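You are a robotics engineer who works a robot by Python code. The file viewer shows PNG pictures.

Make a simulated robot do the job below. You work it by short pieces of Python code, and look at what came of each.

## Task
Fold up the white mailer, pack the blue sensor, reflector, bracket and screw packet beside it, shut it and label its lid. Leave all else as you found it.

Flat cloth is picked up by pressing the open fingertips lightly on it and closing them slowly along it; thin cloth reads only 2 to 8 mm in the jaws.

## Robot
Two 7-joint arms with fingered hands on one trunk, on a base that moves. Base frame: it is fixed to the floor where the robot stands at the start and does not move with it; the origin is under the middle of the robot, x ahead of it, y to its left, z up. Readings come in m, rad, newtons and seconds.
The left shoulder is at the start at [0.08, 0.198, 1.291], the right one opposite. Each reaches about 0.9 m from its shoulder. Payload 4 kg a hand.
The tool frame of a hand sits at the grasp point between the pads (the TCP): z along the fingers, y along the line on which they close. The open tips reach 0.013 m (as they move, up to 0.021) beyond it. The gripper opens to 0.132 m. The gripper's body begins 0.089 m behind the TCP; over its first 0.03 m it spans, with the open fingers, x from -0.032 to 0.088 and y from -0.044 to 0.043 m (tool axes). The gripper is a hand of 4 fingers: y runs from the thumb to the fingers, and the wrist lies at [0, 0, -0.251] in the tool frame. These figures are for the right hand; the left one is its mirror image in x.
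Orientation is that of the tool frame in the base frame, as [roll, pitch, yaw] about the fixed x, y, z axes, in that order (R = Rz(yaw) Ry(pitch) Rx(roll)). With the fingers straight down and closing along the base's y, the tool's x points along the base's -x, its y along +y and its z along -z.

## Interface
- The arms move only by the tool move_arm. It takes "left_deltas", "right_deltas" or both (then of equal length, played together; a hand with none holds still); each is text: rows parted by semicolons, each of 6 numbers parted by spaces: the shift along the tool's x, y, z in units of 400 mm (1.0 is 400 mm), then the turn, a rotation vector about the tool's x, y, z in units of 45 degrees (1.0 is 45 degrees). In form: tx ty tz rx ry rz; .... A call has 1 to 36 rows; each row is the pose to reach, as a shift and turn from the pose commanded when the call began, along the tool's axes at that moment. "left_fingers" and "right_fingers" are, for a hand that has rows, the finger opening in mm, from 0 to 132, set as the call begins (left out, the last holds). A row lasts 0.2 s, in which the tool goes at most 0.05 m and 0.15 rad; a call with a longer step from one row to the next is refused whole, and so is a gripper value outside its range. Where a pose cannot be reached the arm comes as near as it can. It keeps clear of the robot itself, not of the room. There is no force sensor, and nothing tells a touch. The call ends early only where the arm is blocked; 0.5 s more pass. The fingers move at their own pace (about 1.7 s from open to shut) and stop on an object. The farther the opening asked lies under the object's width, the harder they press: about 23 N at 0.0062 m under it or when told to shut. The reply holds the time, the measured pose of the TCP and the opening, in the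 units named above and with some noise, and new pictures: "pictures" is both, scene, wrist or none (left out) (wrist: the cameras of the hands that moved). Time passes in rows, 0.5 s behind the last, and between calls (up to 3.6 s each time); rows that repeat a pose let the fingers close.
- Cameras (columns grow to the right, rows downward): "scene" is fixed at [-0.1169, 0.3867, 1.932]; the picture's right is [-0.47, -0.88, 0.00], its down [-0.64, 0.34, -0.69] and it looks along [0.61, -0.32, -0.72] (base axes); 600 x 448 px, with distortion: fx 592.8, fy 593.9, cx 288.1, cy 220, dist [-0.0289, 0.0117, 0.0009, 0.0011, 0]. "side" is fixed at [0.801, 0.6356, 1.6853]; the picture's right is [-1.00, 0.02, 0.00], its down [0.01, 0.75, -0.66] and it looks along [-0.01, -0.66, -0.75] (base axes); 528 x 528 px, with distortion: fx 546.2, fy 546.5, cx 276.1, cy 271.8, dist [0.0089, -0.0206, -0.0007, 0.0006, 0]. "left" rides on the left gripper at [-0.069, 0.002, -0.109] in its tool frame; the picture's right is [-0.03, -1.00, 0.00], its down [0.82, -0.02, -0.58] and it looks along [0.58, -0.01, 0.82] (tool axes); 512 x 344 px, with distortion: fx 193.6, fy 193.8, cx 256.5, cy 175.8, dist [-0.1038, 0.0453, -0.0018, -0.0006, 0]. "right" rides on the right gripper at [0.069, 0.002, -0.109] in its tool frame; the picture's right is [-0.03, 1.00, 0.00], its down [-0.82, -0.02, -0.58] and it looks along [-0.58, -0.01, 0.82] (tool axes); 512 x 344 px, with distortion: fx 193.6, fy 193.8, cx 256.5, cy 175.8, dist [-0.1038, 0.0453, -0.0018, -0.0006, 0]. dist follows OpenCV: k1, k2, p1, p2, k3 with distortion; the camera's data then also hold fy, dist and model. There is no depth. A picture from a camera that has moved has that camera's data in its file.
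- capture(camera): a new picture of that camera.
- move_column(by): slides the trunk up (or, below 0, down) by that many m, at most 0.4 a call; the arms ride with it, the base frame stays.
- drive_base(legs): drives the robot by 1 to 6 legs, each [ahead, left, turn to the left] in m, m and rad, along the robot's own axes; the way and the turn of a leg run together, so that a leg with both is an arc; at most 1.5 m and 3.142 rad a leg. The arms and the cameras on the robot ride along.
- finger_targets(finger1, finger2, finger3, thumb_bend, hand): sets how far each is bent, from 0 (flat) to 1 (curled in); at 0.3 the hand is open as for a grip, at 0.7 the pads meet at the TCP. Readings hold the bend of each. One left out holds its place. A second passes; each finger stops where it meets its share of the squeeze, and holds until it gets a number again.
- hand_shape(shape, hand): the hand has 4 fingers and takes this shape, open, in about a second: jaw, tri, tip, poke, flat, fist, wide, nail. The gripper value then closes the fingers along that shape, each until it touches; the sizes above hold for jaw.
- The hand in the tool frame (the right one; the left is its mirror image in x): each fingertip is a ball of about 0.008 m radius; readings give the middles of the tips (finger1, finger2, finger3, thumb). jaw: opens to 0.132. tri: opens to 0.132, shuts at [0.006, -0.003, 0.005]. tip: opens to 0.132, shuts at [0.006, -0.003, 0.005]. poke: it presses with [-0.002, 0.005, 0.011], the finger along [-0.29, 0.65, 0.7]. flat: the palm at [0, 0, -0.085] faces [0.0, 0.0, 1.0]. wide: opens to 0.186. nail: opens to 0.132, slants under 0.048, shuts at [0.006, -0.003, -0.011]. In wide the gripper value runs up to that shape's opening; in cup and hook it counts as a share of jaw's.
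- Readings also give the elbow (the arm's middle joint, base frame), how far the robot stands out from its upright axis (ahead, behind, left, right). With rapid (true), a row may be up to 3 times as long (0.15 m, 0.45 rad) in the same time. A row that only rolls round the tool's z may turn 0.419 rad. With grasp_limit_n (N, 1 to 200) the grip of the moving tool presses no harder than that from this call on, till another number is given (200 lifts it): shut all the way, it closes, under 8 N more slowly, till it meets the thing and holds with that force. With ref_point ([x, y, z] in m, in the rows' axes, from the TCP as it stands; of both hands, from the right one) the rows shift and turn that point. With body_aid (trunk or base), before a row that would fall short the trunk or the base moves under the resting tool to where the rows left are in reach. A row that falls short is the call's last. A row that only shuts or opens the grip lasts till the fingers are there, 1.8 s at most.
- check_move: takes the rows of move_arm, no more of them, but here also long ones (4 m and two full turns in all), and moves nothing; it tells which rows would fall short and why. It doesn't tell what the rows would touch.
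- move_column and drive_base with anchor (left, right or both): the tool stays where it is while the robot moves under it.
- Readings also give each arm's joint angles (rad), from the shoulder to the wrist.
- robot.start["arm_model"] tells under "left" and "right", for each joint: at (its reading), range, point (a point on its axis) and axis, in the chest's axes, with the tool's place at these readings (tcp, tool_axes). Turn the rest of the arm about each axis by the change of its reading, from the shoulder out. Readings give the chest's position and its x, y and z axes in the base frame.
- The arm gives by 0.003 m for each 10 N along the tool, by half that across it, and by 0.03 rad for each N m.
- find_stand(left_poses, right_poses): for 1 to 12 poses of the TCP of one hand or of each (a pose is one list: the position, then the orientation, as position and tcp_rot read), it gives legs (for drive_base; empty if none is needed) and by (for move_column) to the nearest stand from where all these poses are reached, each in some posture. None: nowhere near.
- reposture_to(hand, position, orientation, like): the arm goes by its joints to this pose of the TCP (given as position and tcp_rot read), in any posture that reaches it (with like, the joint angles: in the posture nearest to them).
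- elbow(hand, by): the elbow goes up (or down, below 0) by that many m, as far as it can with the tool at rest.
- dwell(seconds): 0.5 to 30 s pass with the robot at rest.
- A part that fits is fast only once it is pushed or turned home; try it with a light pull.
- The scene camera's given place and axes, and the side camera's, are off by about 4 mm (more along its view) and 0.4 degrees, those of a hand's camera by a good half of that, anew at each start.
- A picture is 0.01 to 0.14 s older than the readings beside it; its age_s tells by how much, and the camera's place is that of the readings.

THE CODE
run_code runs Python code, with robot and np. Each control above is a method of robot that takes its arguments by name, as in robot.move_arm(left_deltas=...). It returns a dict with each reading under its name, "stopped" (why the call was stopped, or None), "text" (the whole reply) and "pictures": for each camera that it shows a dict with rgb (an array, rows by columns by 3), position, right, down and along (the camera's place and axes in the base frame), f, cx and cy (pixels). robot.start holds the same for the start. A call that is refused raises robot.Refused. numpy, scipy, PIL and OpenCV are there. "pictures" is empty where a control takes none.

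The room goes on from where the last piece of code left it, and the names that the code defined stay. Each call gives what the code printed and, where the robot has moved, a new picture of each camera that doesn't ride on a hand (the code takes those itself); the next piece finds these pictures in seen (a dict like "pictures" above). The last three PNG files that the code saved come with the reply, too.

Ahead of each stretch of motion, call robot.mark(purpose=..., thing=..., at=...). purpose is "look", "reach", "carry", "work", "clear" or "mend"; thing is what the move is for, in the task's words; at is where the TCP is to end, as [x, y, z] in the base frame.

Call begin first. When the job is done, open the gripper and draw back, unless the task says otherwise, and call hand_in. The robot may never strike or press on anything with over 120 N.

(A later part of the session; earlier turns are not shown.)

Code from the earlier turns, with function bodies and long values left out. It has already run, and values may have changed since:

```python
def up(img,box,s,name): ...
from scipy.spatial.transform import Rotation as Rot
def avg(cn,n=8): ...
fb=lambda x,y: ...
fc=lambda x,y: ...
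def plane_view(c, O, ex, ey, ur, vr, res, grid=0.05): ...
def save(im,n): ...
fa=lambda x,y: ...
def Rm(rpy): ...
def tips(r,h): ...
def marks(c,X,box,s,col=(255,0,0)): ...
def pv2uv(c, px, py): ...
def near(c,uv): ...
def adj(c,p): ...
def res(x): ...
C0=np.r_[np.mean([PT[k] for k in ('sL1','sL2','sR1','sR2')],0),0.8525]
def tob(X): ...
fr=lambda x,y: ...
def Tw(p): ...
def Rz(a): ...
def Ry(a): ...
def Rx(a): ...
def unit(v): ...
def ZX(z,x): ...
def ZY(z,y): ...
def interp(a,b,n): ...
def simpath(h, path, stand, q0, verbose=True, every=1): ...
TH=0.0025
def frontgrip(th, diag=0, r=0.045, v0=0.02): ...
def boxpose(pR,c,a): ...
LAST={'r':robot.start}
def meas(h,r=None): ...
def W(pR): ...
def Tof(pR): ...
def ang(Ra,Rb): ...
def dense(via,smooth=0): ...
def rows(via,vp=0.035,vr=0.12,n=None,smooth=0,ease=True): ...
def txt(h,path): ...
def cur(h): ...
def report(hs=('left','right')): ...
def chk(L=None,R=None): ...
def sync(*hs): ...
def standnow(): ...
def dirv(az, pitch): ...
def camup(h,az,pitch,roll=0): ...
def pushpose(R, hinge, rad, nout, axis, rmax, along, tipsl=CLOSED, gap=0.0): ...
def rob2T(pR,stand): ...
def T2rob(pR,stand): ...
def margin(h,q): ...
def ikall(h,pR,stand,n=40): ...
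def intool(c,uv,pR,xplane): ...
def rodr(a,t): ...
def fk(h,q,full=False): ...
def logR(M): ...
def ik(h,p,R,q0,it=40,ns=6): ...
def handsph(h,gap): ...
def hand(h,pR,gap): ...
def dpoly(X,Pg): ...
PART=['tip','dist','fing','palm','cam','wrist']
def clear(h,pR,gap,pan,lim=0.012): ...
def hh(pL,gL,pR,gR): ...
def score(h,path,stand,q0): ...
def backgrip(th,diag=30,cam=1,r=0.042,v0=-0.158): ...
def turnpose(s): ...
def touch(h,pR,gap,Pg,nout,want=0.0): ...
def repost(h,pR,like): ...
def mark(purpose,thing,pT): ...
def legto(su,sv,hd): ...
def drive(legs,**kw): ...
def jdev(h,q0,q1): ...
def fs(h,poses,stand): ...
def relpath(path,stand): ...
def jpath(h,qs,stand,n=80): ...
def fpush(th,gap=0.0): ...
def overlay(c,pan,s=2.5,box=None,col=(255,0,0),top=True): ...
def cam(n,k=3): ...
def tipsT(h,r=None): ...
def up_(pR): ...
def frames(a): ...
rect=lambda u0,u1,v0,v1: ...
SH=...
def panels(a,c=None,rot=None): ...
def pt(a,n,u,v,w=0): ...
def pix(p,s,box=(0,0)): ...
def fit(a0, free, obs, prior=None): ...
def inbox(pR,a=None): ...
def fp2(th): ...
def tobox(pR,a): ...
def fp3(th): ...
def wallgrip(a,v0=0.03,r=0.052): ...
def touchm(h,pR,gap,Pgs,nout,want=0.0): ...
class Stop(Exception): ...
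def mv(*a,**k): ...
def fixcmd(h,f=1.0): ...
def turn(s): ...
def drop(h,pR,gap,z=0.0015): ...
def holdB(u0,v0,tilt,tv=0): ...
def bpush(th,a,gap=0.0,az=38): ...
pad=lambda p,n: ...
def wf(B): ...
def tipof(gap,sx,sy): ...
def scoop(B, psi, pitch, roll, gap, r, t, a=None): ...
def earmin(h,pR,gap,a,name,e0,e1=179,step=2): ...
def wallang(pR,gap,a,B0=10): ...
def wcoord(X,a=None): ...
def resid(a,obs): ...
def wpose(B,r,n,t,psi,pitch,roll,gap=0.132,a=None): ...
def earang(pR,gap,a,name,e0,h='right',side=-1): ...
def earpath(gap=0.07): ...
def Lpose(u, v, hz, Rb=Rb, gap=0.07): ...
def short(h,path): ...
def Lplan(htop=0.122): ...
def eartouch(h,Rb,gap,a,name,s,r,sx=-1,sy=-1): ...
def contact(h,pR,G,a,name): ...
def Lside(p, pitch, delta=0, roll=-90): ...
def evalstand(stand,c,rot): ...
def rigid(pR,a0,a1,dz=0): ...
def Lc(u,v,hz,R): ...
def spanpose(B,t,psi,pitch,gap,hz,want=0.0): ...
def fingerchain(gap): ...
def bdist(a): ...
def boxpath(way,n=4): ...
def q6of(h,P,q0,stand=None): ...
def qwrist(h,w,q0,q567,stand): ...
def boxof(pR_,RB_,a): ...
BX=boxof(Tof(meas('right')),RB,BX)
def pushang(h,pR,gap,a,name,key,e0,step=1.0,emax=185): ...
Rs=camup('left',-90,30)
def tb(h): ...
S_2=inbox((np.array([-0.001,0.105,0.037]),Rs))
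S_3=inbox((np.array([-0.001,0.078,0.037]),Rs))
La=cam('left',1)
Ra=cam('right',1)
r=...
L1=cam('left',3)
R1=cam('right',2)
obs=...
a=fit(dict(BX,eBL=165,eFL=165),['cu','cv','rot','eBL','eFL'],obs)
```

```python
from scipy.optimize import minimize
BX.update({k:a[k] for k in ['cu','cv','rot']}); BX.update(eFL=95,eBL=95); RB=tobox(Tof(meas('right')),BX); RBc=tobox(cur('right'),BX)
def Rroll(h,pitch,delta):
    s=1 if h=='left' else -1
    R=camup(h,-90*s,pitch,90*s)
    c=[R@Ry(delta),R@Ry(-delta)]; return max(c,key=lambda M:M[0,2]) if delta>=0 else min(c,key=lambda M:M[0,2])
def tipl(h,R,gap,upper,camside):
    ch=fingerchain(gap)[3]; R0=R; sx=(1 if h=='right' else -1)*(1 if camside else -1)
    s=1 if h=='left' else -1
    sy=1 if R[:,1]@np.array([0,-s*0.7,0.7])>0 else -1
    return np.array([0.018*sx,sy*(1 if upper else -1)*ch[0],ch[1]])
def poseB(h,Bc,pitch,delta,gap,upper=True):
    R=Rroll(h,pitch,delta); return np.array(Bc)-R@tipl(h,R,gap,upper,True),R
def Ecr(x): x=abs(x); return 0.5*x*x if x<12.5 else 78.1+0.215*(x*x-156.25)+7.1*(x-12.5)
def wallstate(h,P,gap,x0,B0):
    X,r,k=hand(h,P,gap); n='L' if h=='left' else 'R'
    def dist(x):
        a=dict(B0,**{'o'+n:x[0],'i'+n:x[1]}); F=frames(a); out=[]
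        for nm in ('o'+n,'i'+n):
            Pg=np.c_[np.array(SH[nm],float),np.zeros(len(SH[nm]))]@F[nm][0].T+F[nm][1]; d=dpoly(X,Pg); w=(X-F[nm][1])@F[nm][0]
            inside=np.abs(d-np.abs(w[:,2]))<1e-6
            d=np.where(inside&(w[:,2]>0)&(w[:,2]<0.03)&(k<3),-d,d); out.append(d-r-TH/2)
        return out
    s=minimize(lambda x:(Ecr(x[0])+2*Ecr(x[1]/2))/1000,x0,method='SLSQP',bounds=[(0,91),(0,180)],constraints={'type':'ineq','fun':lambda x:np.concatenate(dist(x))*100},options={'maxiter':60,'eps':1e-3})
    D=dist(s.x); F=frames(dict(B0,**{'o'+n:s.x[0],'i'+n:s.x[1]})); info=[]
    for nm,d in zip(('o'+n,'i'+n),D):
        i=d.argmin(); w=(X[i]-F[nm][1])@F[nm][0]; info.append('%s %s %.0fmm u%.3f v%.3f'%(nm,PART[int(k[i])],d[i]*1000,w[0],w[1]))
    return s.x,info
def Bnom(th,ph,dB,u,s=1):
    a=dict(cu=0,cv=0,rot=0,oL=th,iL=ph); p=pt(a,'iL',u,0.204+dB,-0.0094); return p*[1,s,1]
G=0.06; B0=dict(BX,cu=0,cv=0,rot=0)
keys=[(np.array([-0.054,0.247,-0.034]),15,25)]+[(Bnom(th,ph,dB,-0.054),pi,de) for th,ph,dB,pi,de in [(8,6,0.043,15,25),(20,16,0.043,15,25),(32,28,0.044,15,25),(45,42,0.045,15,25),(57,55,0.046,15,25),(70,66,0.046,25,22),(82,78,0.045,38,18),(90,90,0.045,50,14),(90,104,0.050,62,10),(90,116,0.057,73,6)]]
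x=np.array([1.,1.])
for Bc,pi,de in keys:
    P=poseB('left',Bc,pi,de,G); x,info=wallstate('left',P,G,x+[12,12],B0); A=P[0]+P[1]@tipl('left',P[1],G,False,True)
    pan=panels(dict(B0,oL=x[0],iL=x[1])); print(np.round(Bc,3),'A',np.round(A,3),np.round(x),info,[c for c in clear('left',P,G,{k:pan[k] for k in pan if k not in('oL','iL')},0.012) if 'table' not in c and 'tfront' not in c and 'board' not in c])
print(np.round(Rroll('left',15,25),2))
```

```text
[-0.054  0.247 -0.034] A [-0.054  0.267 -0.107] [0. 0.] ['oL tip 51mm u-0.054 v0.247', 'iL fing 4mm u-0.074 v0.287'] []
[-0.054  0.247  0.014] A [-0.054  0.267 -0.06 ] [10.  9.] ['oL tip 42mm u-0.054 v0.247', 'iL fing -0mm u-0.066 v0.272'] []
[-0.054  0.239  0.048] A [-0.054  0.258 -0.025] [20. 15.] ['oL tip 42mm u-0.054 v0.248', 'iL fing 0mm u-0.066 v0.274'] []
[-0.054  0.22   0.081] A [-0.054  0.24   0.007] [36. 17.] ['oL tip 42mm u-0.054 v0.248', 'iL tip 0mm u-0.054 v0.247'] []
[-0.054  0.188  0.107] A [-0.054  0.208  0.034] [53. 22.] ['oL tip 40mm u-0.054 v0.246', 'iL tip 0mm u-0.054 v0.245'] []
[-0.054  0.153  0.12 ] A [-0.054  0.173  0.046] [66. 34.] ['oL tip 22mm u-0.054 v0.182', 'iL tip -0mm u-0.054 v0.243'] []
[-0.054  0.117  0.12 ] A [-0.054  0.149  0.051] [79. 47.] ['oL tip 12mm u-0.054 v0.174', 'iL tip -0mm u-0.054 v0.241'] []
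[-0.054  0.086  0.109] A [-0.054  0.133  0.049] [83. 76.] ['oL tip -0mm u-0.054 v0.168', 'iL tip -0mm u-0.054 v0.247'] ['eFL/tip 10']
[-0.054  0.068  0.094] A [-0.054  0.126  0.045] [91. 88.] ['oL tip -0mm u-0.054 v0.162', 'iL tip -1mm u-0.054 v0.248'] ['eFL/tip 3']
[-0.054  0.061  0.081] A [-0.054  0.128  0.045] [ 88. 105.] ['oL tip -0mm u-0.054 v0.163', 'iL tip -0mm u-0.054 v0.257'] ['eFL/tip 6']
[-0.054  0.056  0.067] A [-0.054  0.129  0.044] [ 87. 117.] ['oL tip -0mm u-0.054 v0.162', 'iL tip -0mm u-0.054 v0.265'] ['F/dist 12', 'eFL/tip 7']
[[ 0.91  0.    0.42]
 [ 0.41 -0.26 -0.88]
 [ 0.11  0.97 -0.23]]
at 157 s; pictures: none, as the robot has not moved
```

```python
cR=cur('right'); PRo=(cR[0]+[-0.02,0,0],Rz(3)@cR[1]); BO=boxof(PRo,RBc,BX); BO['dz']=0; print({k:round(BO[k],4) for k in('cu','cv','rot')})
FK0=poseB('left',(-0.054,0.247,-0.036),15,25,G)
Rf=FK0[1]
def slerp(Ra,Rb,s): return Ra@Rot.from_rotvec(Rot.from_matrix(Ra.T@Rb).as_rotvec()*s).as_matrix()
via=[cur('left'),inbox((np.array([0,0.15,0.041]),Rs)),inbox((np.array([-0.02,0.205,0.066]),slerp(Rs,Rf,0.12))),inbox((np.array([-0.115,0.275,0.06]),slerp(Rs,Rf,0.62))),
     inbox((FK0[0]+[-0.075,0.045,0.02],Rf),BO),inbox((FK0[0]+[-0.04,0.025,-0.002],Rf),BO),inbox(FK0,BO)]
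pl=rows(via,vp=0.035,vr=0.13,smooth=4); n=len(pl); print(n)
pr=[cR]*7+rows([cR,PRo],n=7); pr+=[pr[-1]]*(n-len(pr))
for i in range(n):
    a=boxof(pr[i],RBc,BX); a['dz']=0; pan=panels(a); print(i,np.round(pl[i][0],3),clear('left',pl[i],G,{k:pan[k] for k in pan if k not in('eFL','eBL') or i>3},0.015))
print(robot.check_move(left_deltas=txt('left',[W(x) for x in pl]),right_deltas=txt('right',[W(x) for x in pr]))['text'][:300])
ST=standnow(); qf,_=simpath('left',pl,ST,np.array(LAST['r']['left_joint angles']),every=4)
pts=fk('left',qf,True)[2]@Rz(ST[2]).T+[ST[0],ST[1],ST[3]-C0[2]]; print(np.round(pts,3))
```

```text
{'cu': np.float64(-0.1249), 'cv': np.float64(-0.0119), 'rot': np.float64(-2.9743)}
19
0 [-0.091  0.083  0.038] ['base/tip 11', 'table/tip 14']
1 [-0.087  0.116  0.04 ] ['oL/tip 13']
2 [-0.087  0.149  0.047] []
3 [-0.095  0.179  0.06 ] []
4 [-0.107  0.201  0.065] []
5 [-0.121  0.214  0.064] []
6 [-0.135  0.227  0.064] []
7 [-0.149  0.239  0.063] []
8 [-0.162  0.252  0.062] []
9 [-0.176  0.265  0.061] []
10 [-0.188  0.275  0.052] []
11 [-0.196  0.283  0.029] []
12 [-0.204  0.29   0.006] []
13 [-0.212  0.297 -0.017] ['iL/tip 15']
14 [-0.22   0.304 -0.041] []
15 [-0.203  0.294 -0.063] []
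16 [-0.176  0.276 -0.071] []
17 [-0.159  0.264 -0.07 ] ['iL/fing 9']
18 [-0.151  0.258 -0.07 ] ['iL/fing 6']
every row is in reach
left fingertips at the last pose, as now bent (base frame): [[0.464, -0.123, 0.834], [0.494, -0.104, 0.84], [0.49, -0.074, 0.726], [0.46, -0.093, 0.722]]
right fingertips at the last pose, as now bent (base frame): [[0.646, -0.443, 0.905], [0.644, -0.452, 0.87], [0.478, -0.468,
0 [-0.091  0.083  0.038] e0.0000 [ 0.46 -0.27  0.99  0.95  1.87 -2.26  0.79] elb [-0.37  0.27  0.17] wr [-0.07  0.3   0.16]
4 [-0.107  0.201  0.065] e0.0000 [ 0.78 -0.38  1.19  0.88  2.15 -2.66  0.7 ] elb [-0.39  0.29  0.19] wr [-0.11  0.42  0.19]
8 [-0.162  0.252  0.062] e0.0000 [ 1.05 -0.69  1.42  0.86  2.22 -2.73  0.08] elb [-0.44  0.28  0.21] wr [-0.21  0.47  0.18]
12 [-0.204  0.29   0.006] e0.0000 [ 1.31 -0.7   1.42  0.58  2.19 -2.72 -0.73] elb [-0.45  0.28  0.21] wr [-0.28  0.51  0.09]
16 [-0.176  0.276 -0.071] e0.0000 [ 1.26 -0.37  0.89  0.6   2.05 -2.43 -1.33] elb [-0.43  0.3   0.15] wr [-0.27  0.5  -0.01]
18 [-0.151  0.258 -0.07 ] e0.0000 [ 1.16 -0.33  0.78  0.73  2.04 -2.32 -1.33] elb [-0.43  0.29  0.14] wr [-0.25  0.48 -0.01]
[[-0.465  0.256  0.537]
 [-0.465  0.256  0.437]
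 [-0.503  0.216  0.278]
 [-0.43   0.292  0.142]
 [-0.378  0.346  0.071]
 [-0.245  0.484 -0.011]
 [-0.219  0.421 -0.027]]
at 157 s; pictures: scene, side
```

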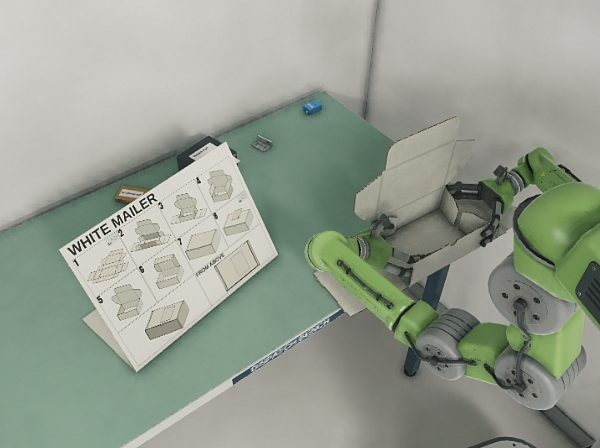

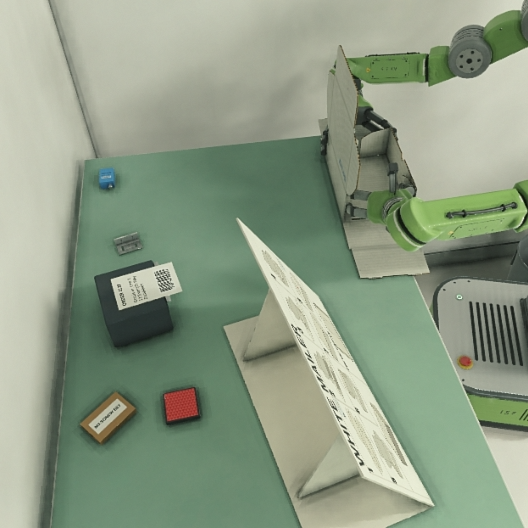

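```python
pl=rows(via[:-1],vp=0.035,vr=0.13,smooth=4); n=len(pl)
pr=[cR]*7+rows([cR,PRo],n=7); pr+=[pr[-1]]*(n-len(pr))
mark('reach','left side wall of the white mailer',pl[-1][0])
r=mv(L=pl,R=pr,lf=60,grasp_limit_n=13)
BX=boxof(Tof(meas('right')),RB,BX); BX['dz']=0; print({k:round(BX[k],4) for k in('cu','cv','rot')}); print(r['right_bend'],r['left_bend']); print(tb('right')); print(tb('left'))
S1=cam('scene',4); D1=cam('side',4); R1=cam('right',3); L1=cam('left',3)
save(overlay(S1,panels(BX),3,(270,100,550,360)),'a.png')
save(overlay(D1,panels(BX),3,(250,30,528,340)),'b.png')
save(np.vstack([overlay(R1,panels(BX),1.8),overlay(L1,panels(BX),1.8)]),'c.png')
```

```text
TEXT ["left joints allow a turn about the tool's z of: [1.92, -4.538]", "right joints allow a turn about the tool's z of: [2.618, -3.665]"]
rows 18 clock 160.9
left T [-0.1874  0.2863 -0.0724] err mm [ 2.   0.9 -0.8] deg [-0.1  0.2 -0.1] open 0.0595 q [1.299, -0.389, 0.962, 0.541, 2.079, -2.51, -1.304]
right T [-0.1322 -0.1095  0.036 ] err mm [ 1.2 -0.4  2. ] deg [-0.1  0.   0.1] open 0.161 q [0.134, 0.515, 0.15, 0.752, 2.246, -2.496, 0.723]
{'cu': np.float64(-0.1258), 'cv': np.float64(-0.0072), 'rot': np.float64(-2.7054)}
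[0.17, 0.2, 0.23, 0.08] [0.52, 0.52, 0.52, 0.52]
[[ 0.0863 -0.1041  0.054 ]
 [ 0.0829 -0.1115  0.0187]
 [-0.0835 -0.1049  0.0189]
 [-0.0829 -0.0978  0.0545]]
[[-0.0888  0.2678 -0.0385]
 [-0.0565  0.2838 -0.0349]
 [-0.0569  0.3024 -0.1092]
 [-0.0898  0.2887 -0.1122]]
at 161 s; pictures: scene, side, a.png, b.png, c.png
```

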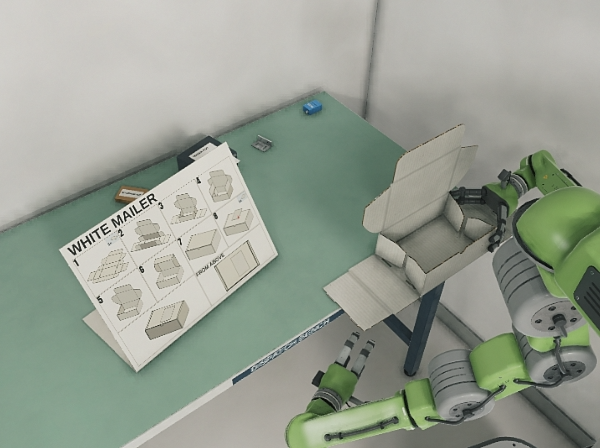

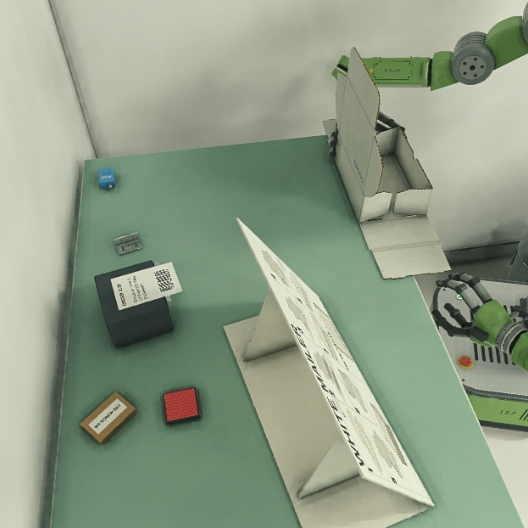

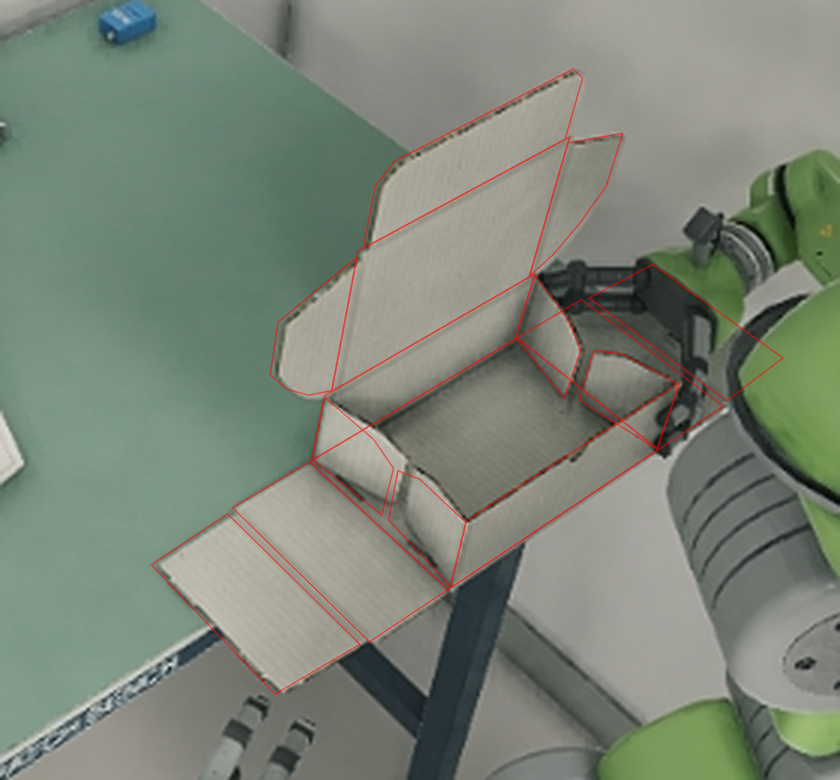

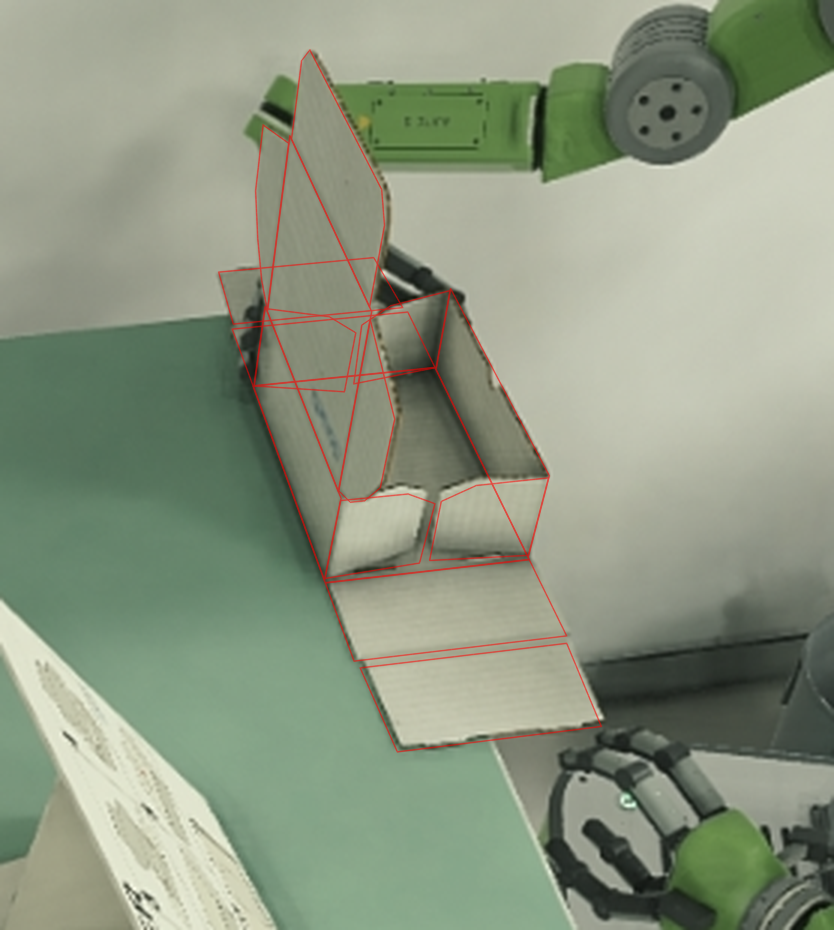

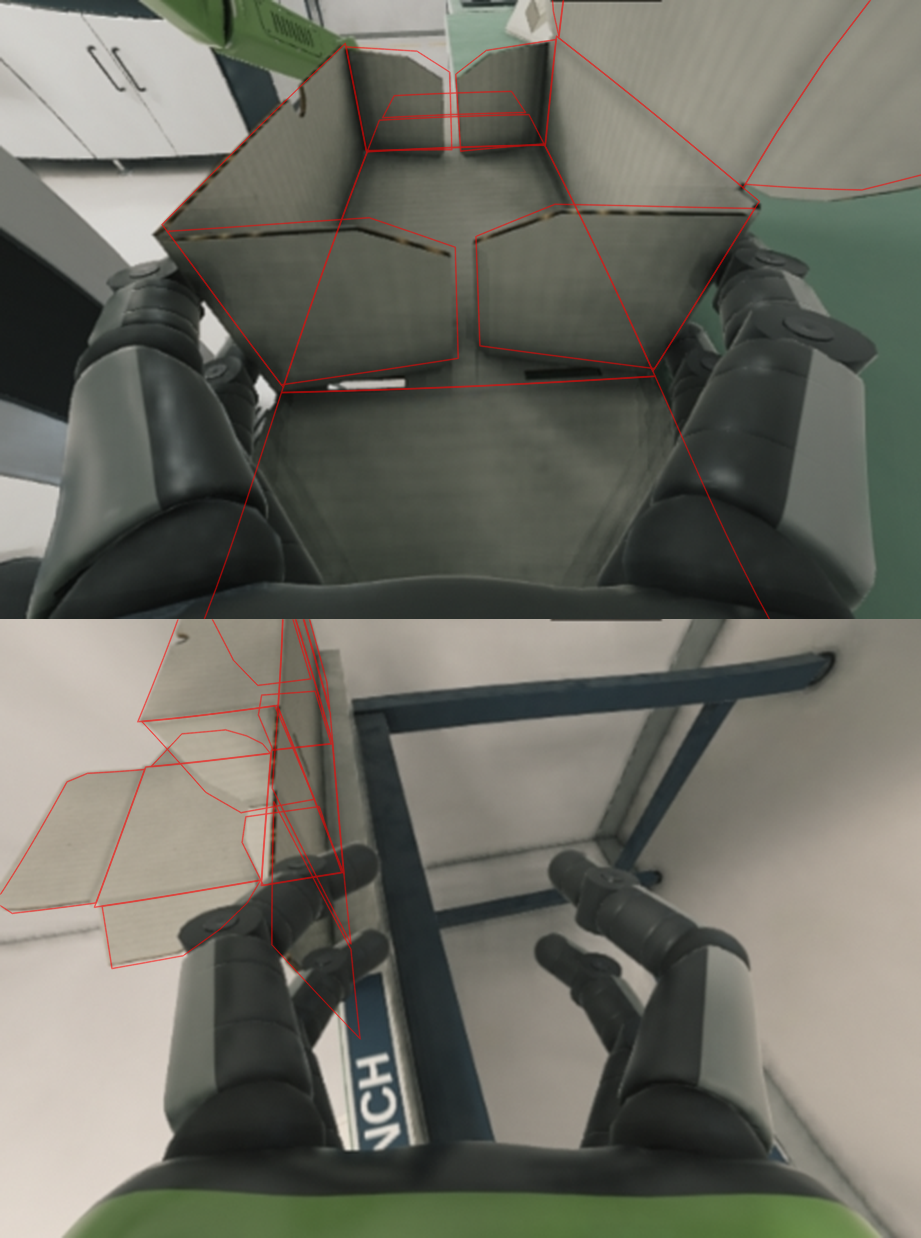

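```python
b1=(250,30);b0=(270,100)
obs=[(D1,pix((399,748),3,b1),'iL',(0.071,0.282)),(D1,pix((603,720),3,b1),'iL',(-0.071,0.282)),(S1,pix((155,565),3,b0),'iL',(0.071,0.282)),(S1,pix((279,692),3,b0),'iL',(-0.071,0.282)),
(R1,pix((366,384),1.8),'base',(-0.0405,-0.112)),(R1,pix((563,374),1.8),'base',(0.0405,-0.112)),
(D1,pix((390,488),3,b1),'eBL',(0.151,0.166)),(D1,pix((426,492),3,b1),'eBL',(0.138,0.189)),(D1,pix((441,493),3,b1),'eFL',(-0.138,0.189)),(D1,pix((474,480),3,b1),'eFL',(-0.151,0.166)),
(S1,pix((386,427),3,b0),'eBL',(0.151,0.166)),(S1,pix((408,455),3,b0),'eBL',(0.138,0.189)),(S1,pix((410,466),3,b0),'eFL',(-0.138,0.189)),(S1,pix((433,477),3,b0),'eFL',(-0.151,0.166)),
(R1,pix((408,56),1.8),'eFL',(-0.151,0.166)),(R1,pix((441,77),1.8),'eFL',(-0.138,0.189)),(R1,pix((459,78),1.8),'eBL',(0.138,0.189)),(R1,pix((490,54),1.8),'eBL',(0.151,0.166)),
(R1,pix((358,228),1.8),'eFR',(-0.151,-0.166)),(R1,pix((450,254),1.8),'eFR',(-0.138,-0.189)),(R1,pix((475,240),1.8),'eBR',(0.138,-0.189)),(R1,pix((564,212),1.8),'eBR',(0.151,-0.166)),
(R1,pix((158,235),1.8),'F',(-0.156,-0.115)),(R1,pix((760,206),1.8),'B',(0.156,-0.115)),(D1,pix((549,477),3,b1),'F',(-0.156,0.115)),(S1,pix((467,521),3,b0),'F',(-0.156,0.115)),(S1,pix((326,398),3,b0),'B',(0.156,0.115)),
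(S1,pix((480,117),3,b0),'tuck',(0.377,0.08),(0.377,-0.08)),(D1,pix((350,112),3,b1),'tuck',(0.377,0.08),(0.377,-0.08))]
a=fit(BX,['cu','cv','rot','eBL','eFL','eFR','eBR','F','B'],obs); print([(x[0],float(x[2])) for x in resid(a,obs)])
up(L1['rgb'],(60,0,260,200),4.5,'c.png')
```

```text
{'cu': (-0.127, 0.0005), 'cv': (-0.0092, 0.0006), 'rot': (-2.519, 0.1585), 'eBL': (107.5534, 1.2344), 'eFL': (102.498, 1.3055), 'eFR': (95.731, 1.5982), 'eBR': (102.686, 1.5729), 'F': (90.4998, 0.4959), 'B': (91.9651, 0.3224)} rms 0.78 max 2.98
[('iL', 0.6), ('iL', 2.1), ('iL', 0.3), ('iL', 1.4), ('base', 1.1), ('base', 0.6), ('eBL', 8.9), ('eBL', 3.9), ('eFL', 2.8), ('eFL', 3.1), ('eBL', 2.6), ('eBL', 0.7), ('eFL', 1.6), ('eFL', 1.7), ('eFL', 3.1), ('eFL', 2.9), ('eBL', 1.0), ('eBL', 1.0), ('eFR', 1.3), ('eFR', 0.8), ('eBR', 0.8), ('eBR', 2.9), ('F', 1.7), ('B', 0.4), ('F', 3.1), ('F', 2.2), ('B', 2.5), ('tuck', 0.0), ('tuck', 4.2)]
at 161 s; pictures: c.png
```

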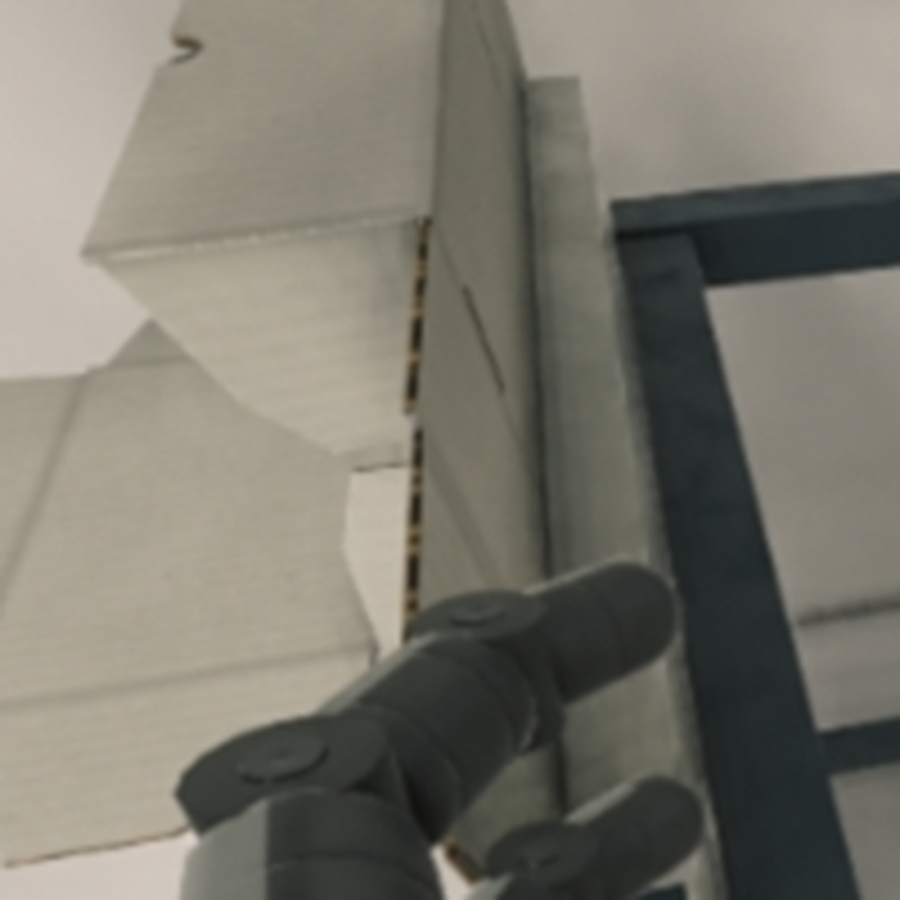

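```python
BX.update({k:a[k] for k in ['cu','cv','rot','eBL','eFL','eFR','eBR','F','B']}); RBc=tobox(cur('right'),BX)
BI=dict(BX,cu=-0.078,cv=-0.012,rot=-11)
KP=[poseB('left',Bc,pi,de,G) for Bc,pi,de in keys]; KP[0]=poseB('left',(-0.054,0.247,-0.036),15,25,G)
def mixb(a,b,s): return dict(a,**{k:a[k]+(b[k]-a[k])*s for k in('cu','cv','rot')})
p1=rows([tobox(cur('left'),BX),(KP[0][0]+[-0.008,0.005,0],KP[0][1]),(KP[0][0]+[0,0,0.012],KP[0][1])]+KP[1:5],vp=0.022,smooth=2,ease=False)
p2=rows(KP[4:6],n=6,ease=False); sh=[0]*len(p1)+[0.1,0.32,0.58,0.8,0.94,1.0]
pb=p1+p2; Bs=[mixb(BX,BI,s) for s in sh]
pl=[inbox(P,b) for P,b in zip(pb,Bs)]; pr=[inbox(RBc,b) for b in Bs]; print(len(pl))
for i in range(len(pl)): print(i,np.round(pb[i][0],3),clear('left',pl[i],G,{},0.02))
t=robot.check_move(left_deltas=txt('left',[W(x) for x in pl]),right_deltas=txt('right',[W(x) for x in pr]))['text']; print(t[:200])
if t.startswith('every'):
    mark('work','left side wall of the white mailer',pl[-1][0])
    r=mv(L=pl,R=pr); BX=dict(BI,oL=66,iL=34); print(r['right_bend'],r['left_bend']); print(tb('left'))
    S1=cam('scene',4); D1=cam('side',4); R1=cam('right',3); L1=cam('left',3)
    save(overlay(S1,panels(BX),3,(270,100,550,360)),'a.png')
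    save(overlay(D1,panels(BX),3,(250,30,528,340)),'b.png')
    save(np.vstack([overlay(R1,panels(BX),1.8),overlay(L1,panels(BX),1.8)]),'c.png')
```

```text
15
0 [-0.057  0.28  -0.07 ] []
1 [-0.042  0.27  -0.059] []
2 [-0.04   0.269 -0.038] []
3 [-0.04   0.267 -0.016] []
4 [-0.04   0.262  0.005] []
5 [-0.04   0.254  0.026] []
6 [-0.04   0.243  0.044] []
7 [-0.04   0.227  0.059] []
8 [-0.04   0.21   0.073] []
9 [-0.04   0.204  0.076] []
10 [-0.04   0.198  0.078] []
11 [-0.04   0.192  0.08 ] []
12 [-0.04   0.186  0.082] []
13 [-0.04   0.18   0.084] []
14 [-0.04   0.175  0.086] []
every row is in reach
left fingertips at the last pose, as now bent (base frame): [[0.542, -0.194, 0.972], [0.575, -0.178, 0.976], [0.575, -0.159, 0.903], [0.542, -0.173, 0.899]]
right fingertips at t
TEXT ["left joints allow a turn about the tool's z of: [2.269, -4.189]", "right joints allow a turn about the tool's z of: [2.618, -3.491]"]
rows 15 clock 164.4
left T [-0.0812  0.1673  0.086 ] err mm [ 2.6  0.4 -0.3] deg [-0.7 -0.2  0.1] open 0.0592 q [0.787, -0.555, 1.293, 0.806, 2.086, -2.155, -1.002]
right T [-0.0968 -0.1131  0.035 ] err mm [ 2.3 -3.2  1. ] deg [-0.1  0.1  0.4] open 0.1601 q [0.129, 0.522, 0.12, 0.784, 2.105, -2.244, 0.599]
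[0.16, 0.2, 0.22, 0.08] [0.52, 0.52, 0.52, 0.52]
[[-0.0518  0.1548  0.1183]
 [-0.0188  0.1695  0.1237]
 [-0.0187  0.1875  0.0492]
 [-0.0515  0.1735  0.0461]]
at 164 s; pictures: scene, side, a.png, b.png, c.png
```

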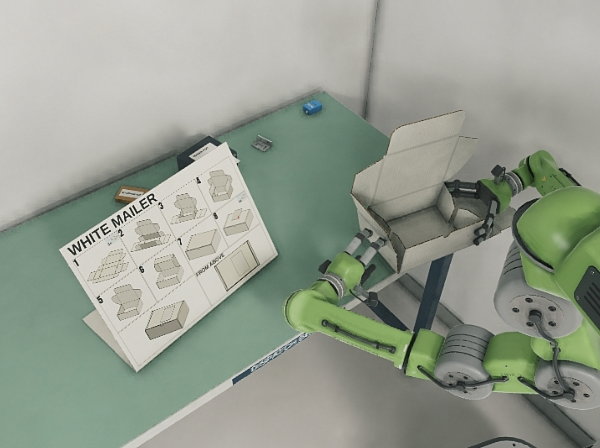

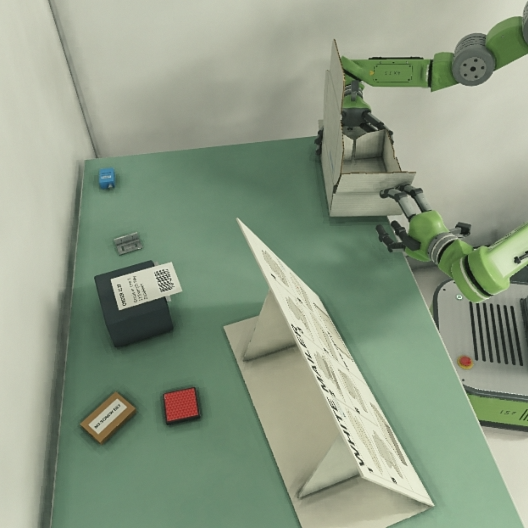

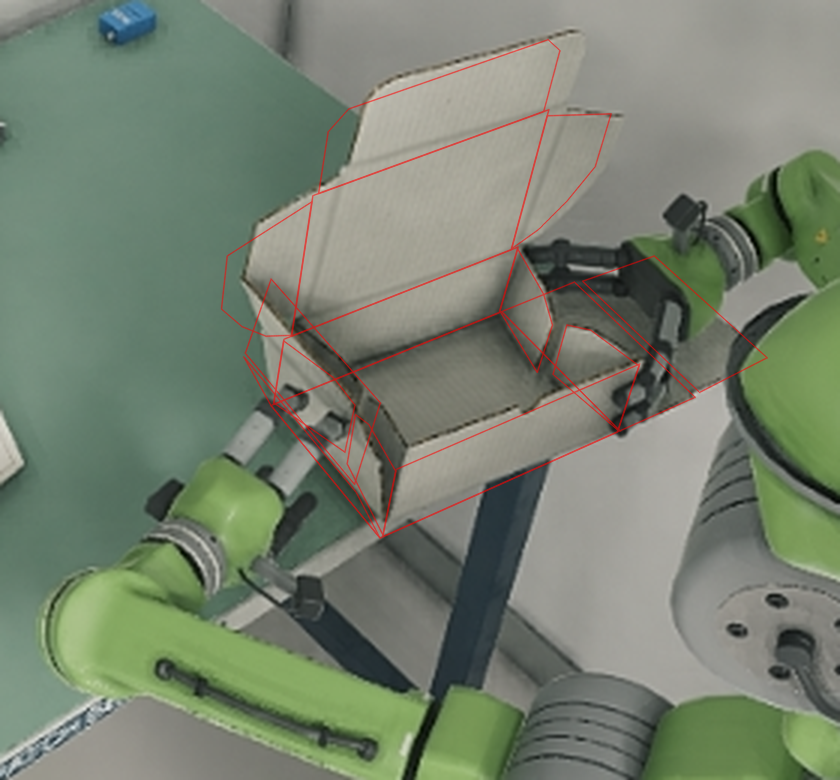

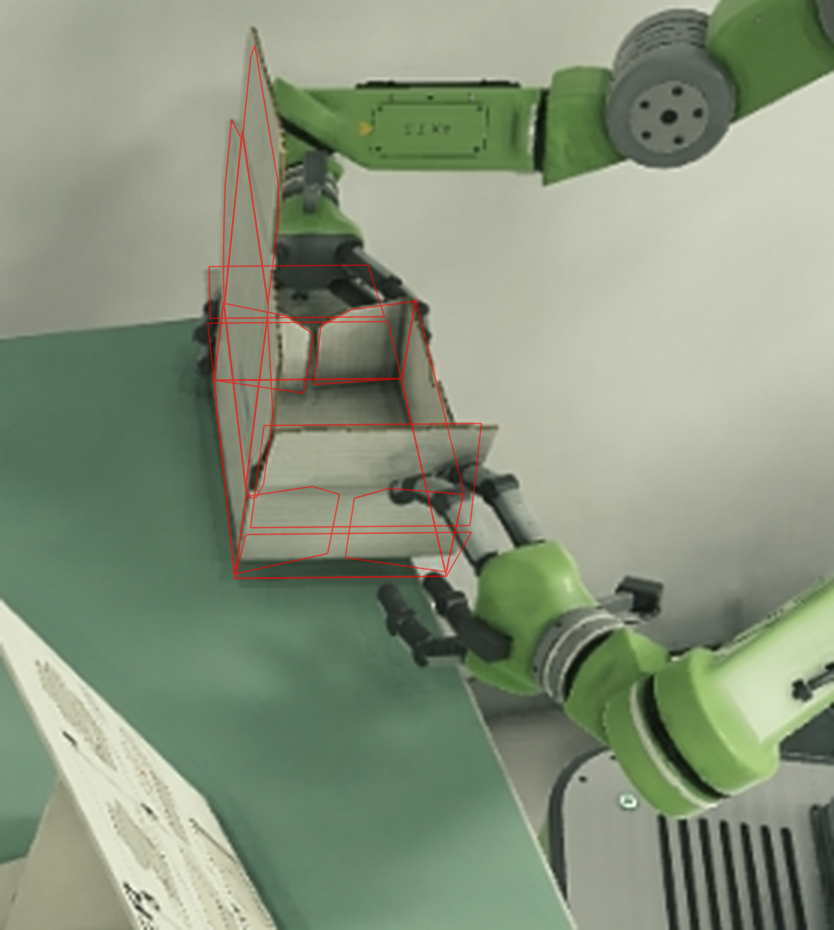

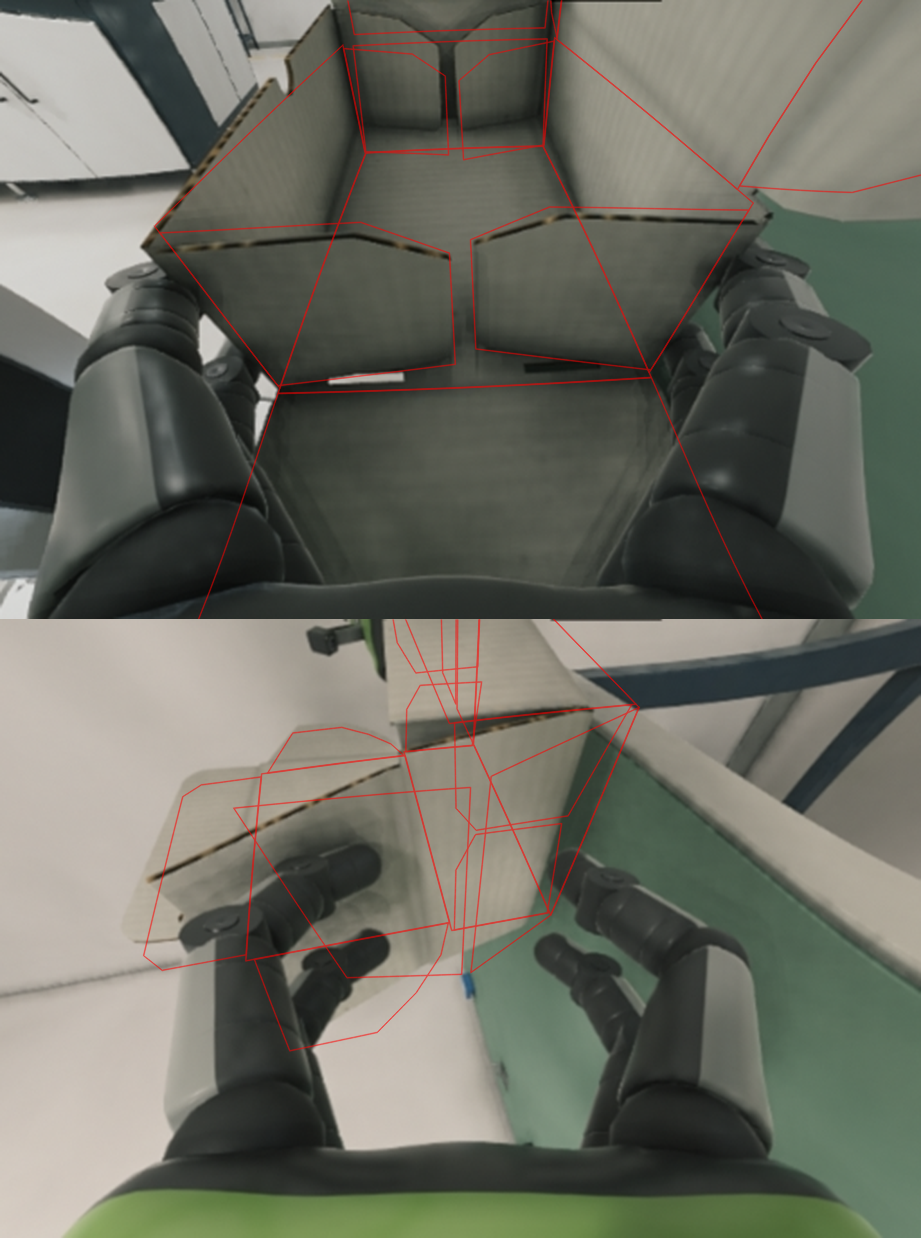

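```python
S1=cam('scene',10); D1=cam('side',10)
up(S1['rgb'],(335,150,435,290),7,'a.png'); up(D1['rgb'],(310,130,430,230),8,'b.png'); up(L1['rgb'],(50,30,350,260),3.4,'c.png')
```

```text
at 164 s; pictures: a.png, b.png, c.png
```

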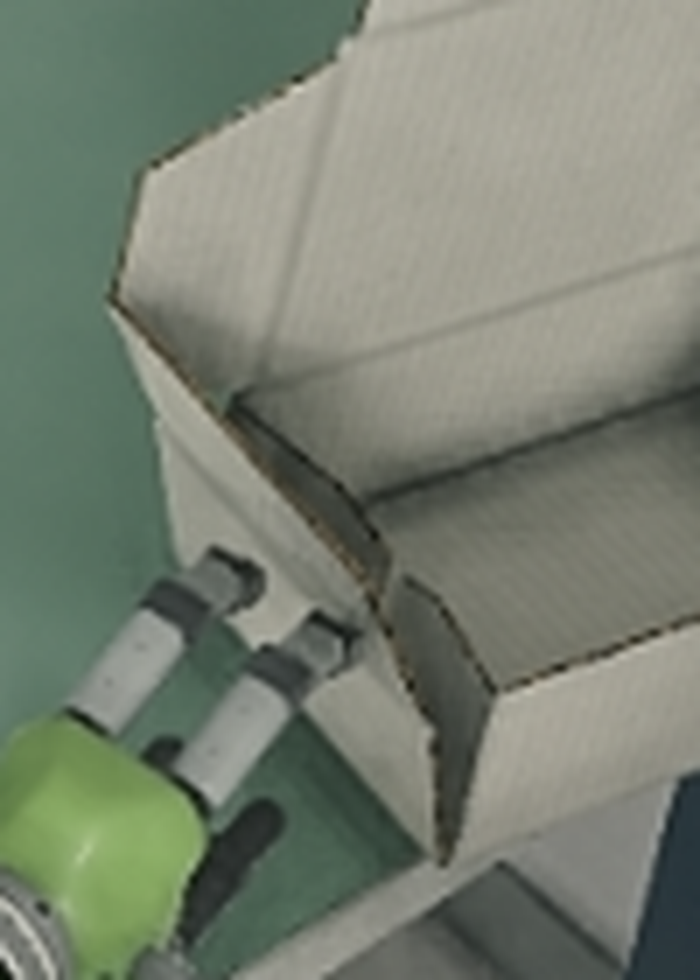

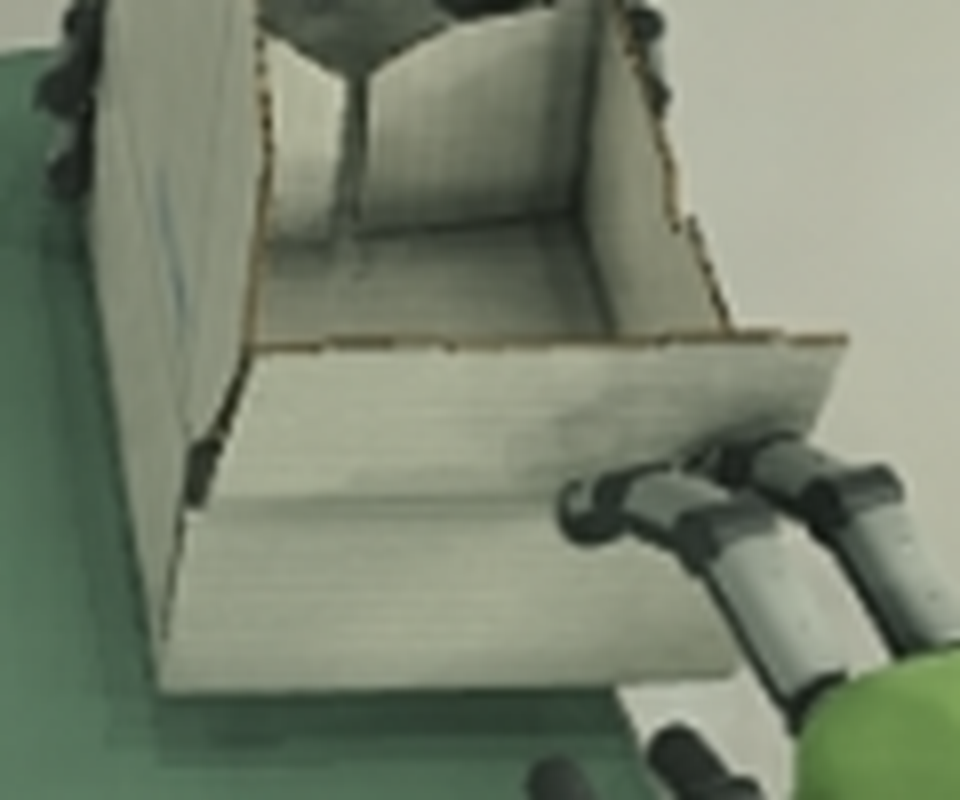

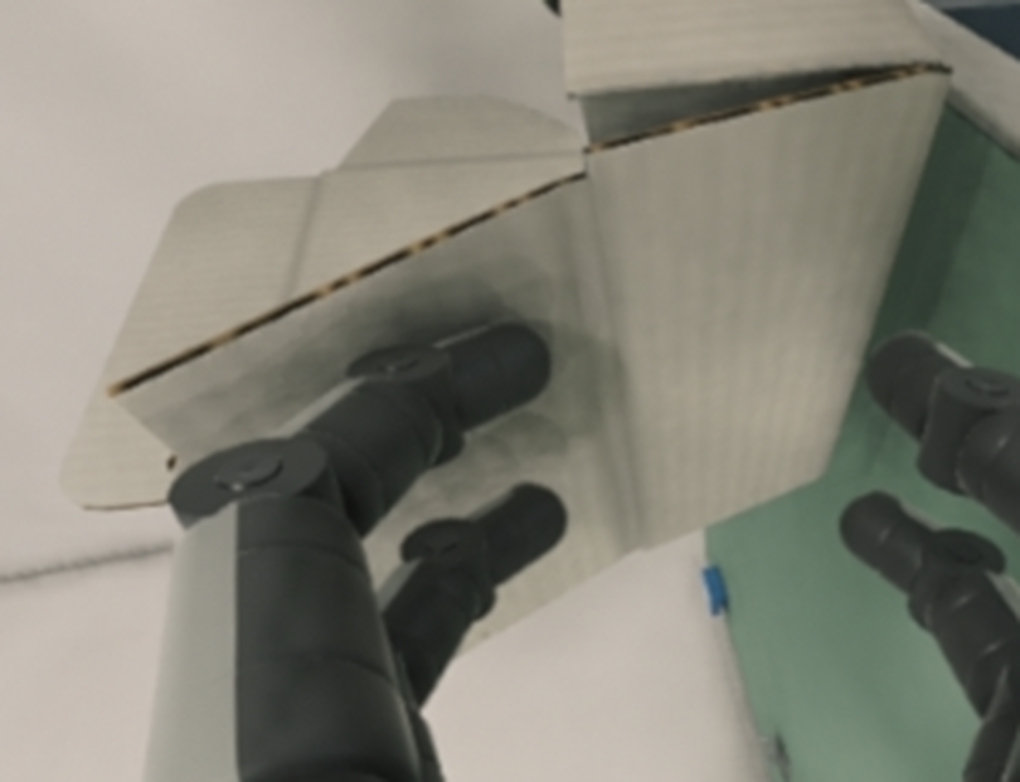

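```python
ba=(335,150);bb=(310,130);bc=(50,30)
obs=[(S1,pix((114,300),7,ba),'iL',(0.071,0.282)),(D1,pix((248,352),8,bb),'iL',(0.071,0.282)),(D1,pix((847,340),8,bb),'iL',(-0.071,0.282)),(L1,pix((111,392),3.4,bc),'iL',(-0.071,0.282)),
(L1,pix((584,175),3.4,bc),'iL',(-0.075,0.204)),(L1,pix((586,151),3.4,bc),'oL',(-0.0775,0.197)),(L1,pix((948,68),3.4,bc),'oL',(-0.0775,0.1175)),(L1,pix((825,477),3.4,bc),'oL',(0.0775,0.1175)),(L1,pix((570,96),3.4,bc),'F',(-0.156,0.115)),
(D1,pix((160,690),8,bb),'oL',(0.0775,0.1175)),(S1,pix((444,864),7,ba),'oL',(-0.0775,0.1175)),(S1,pix((496,692),7,ba),'F',(-0.156,0.115)),(S1,pix((236,398),7,ba),'B',(0.156,0.115)),(S1,pix((145,175),7,ba),'dL',(0.274,0.178)),(S1,pix((340,58),7,ba),'dL',(0.298,0.108)),
(R1,pix((366,378),1.8),'base',(-0.0405,-0.112)),(R1,pix((563,367),1.8),'base',(0.0405,-0.112)),(R1,pix((144,248),1.8),'F',(-0.156,-0.115)),(R1,pix((771,215),1.8),'B',(0.156,-0.115)),(S1,pix((480,60),3,b0),'tuck',(0.377,0.08),(0.377,-0.08))]
a=fit(dict(BX,oL=78,iL=-5,rx=4,dz=0.008),['cu','cv','rot','dz','rx','ry','oL','iL','B','F','dL'],obs); print([(x[0],float(x[2])) for x in resid(a,obs)])
A_=a; Fm=frames(a)
print('corner',np.round(Fm['dL'][0].T@(pt(a,'iL',0.071,0.282)-Fm['dL'][1]),4),'tips on inner',[np.round(Fm['iL'][0].T@(t-Fm['iL'][1]),3) for t in tipsT('left')[:2]])
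print('right bottom',pt(a,'base',0,-0.1175),'left bottom',pt(a,'base',0,0.1175))
print(np.round([Fm['base'][0].T@(t-Fm['base'][1]) for t in tipsT('right')],4))
```

```text
{'cu': (-0.0779, 0.0006), 'cv': (-0.0117, 0.0008), 'rot': (-10.5718, 0.2271), 'dz': (0.01, 0.0006), 'rx': (5.1319, 0.2485), 'ry': (-0.4447, 0.3193), 'oL': (72.1891, 1.355), 'iL': (-9.9985, 2.6601), 'B': (92.5589, 0.5006), 'F': (91.9655, 0.8965), 'dL': (1.1748, 2.5616)} rms 0.71 max 2.96
[('iL', 4.6), ('iL', 1.7), ('iL', 0.7), ('iL', 1.0), ('iL', 3.8), ('oL', 1.9), ('oL', 1.2), ('oL', 4.4), ('F', 1.7), ('oL', 1.7), ('oL', 1.3), ('F', 0.8), ('B', 1.3), ('dL', 2.2), ('dL', 1.5), ('base', 1.5), ('base', 0.5), ('F', 1.5), ('B', 1.1), ('tuck', 1.4)]
corner [ 0.2288  0.1809 -0.0008] tips on inner [array([-0.05 ,  0.224, -0.011]), array([-0.017,  0.234, -0.023])]
right bottom [-0.0994 -0.1267 -0.0006] left bottom [-0.0564  0.1034  0.0205]
[[ 0.0891 -0.1007  0.0514]
 [ 0.0846 -0.1115  0.0171]
 [-0.0826 -0.1044  0.0183]
 [-0.0808 -0.0937  0.0529]]
at 164 s; pictures: none, as the robot has not moved
```

```python
BX=dict(BI,cu=-0.0785,cv=-0.013,rot=-10.6,oL=56,iL=12)
cRb=tobox(cur('right'),BX); piv=np.array([0,-0.1175,-0.002]); PRl=inbox((piv+Rx(-5)@(cRb[0]-piv),Rx(-5)@cRb[1]))
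Lb=inbox(poseB('left',(-0.054,0.186,0.110),15,25,G))
pl=rows([cur('left'),Lb],n=5); pr=[cur('right')]+rows([cur('right'),PRl],n=4)
mark('mend','left side wall of the white mailer',Lb[0])
r=mv(L=pl,R=pr); print(r['right_bend']); print(tb('right'))
r=robot.finger_targets(finger1=0.125,finger2=0.18,hand='right'); LAST['r']=r; print(r['right_bend'],r['right_opening']); print(tb('right'))
S1=cam('scene',4); D1=cam('side',4); R1=cam('right',3); L1=cam('left',3); a=dict(BX,B=89)
save(overlay(S1,panels(a),3,(270,100,550,360)),'a.png')
save(overlay(D1,panels(a),3,(250,30,528,340)),'b.png')
save(np.vstack([overlay(R1,panels(a),1.8),overlay(L1,panels(a),1.8)]),'c.png')
```

```text
TEXT ["left joints allow a turn about the tool's z of: [2.269, -4.189]", "right joints allow a turn about the tool's z of: [2.618, -3.665]"]
rows 5 clock 165.8
left T [-0.0779  0.1986  0.077 ] err mm [1.6 0.2 0.6] deg [-0.5 -0.2 -0.2] open 0.0601 q [0.859, -0.471, 1.257, 0.728, 2.131, -2.255, -0.99]
right T [-0.0968 -0.1072  0.0343] err mm [ 1.7 -0.3  2. ] deg [0.1 0.  0.4] open 0.1614 q [0.11, 0.466, 0.171, 0.871, 2.03, -2.229, 0.653]
[0.16, 0.2, 0.23, 0.08]
[[ 0.088  -0.0961  0.0524]
 [ 0.0843 -0.1067  0.0181]
 [-0.0831 -0.101   0.0176]
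 [-0.0819 -0.0893  0.0523]]
[0.07, 0.17, 0.2, 0.1] 0.1659
[[ 0.0966 -0.1032  0.0523]
 [ 0.087  -0.1098  0.0164]
 [-0.0852 -0.1008  0.0149]
 [-0.0827 -0.09    0.0503]]
at 167 s; pictures: scene, side, a.png, b.png, c.png
```

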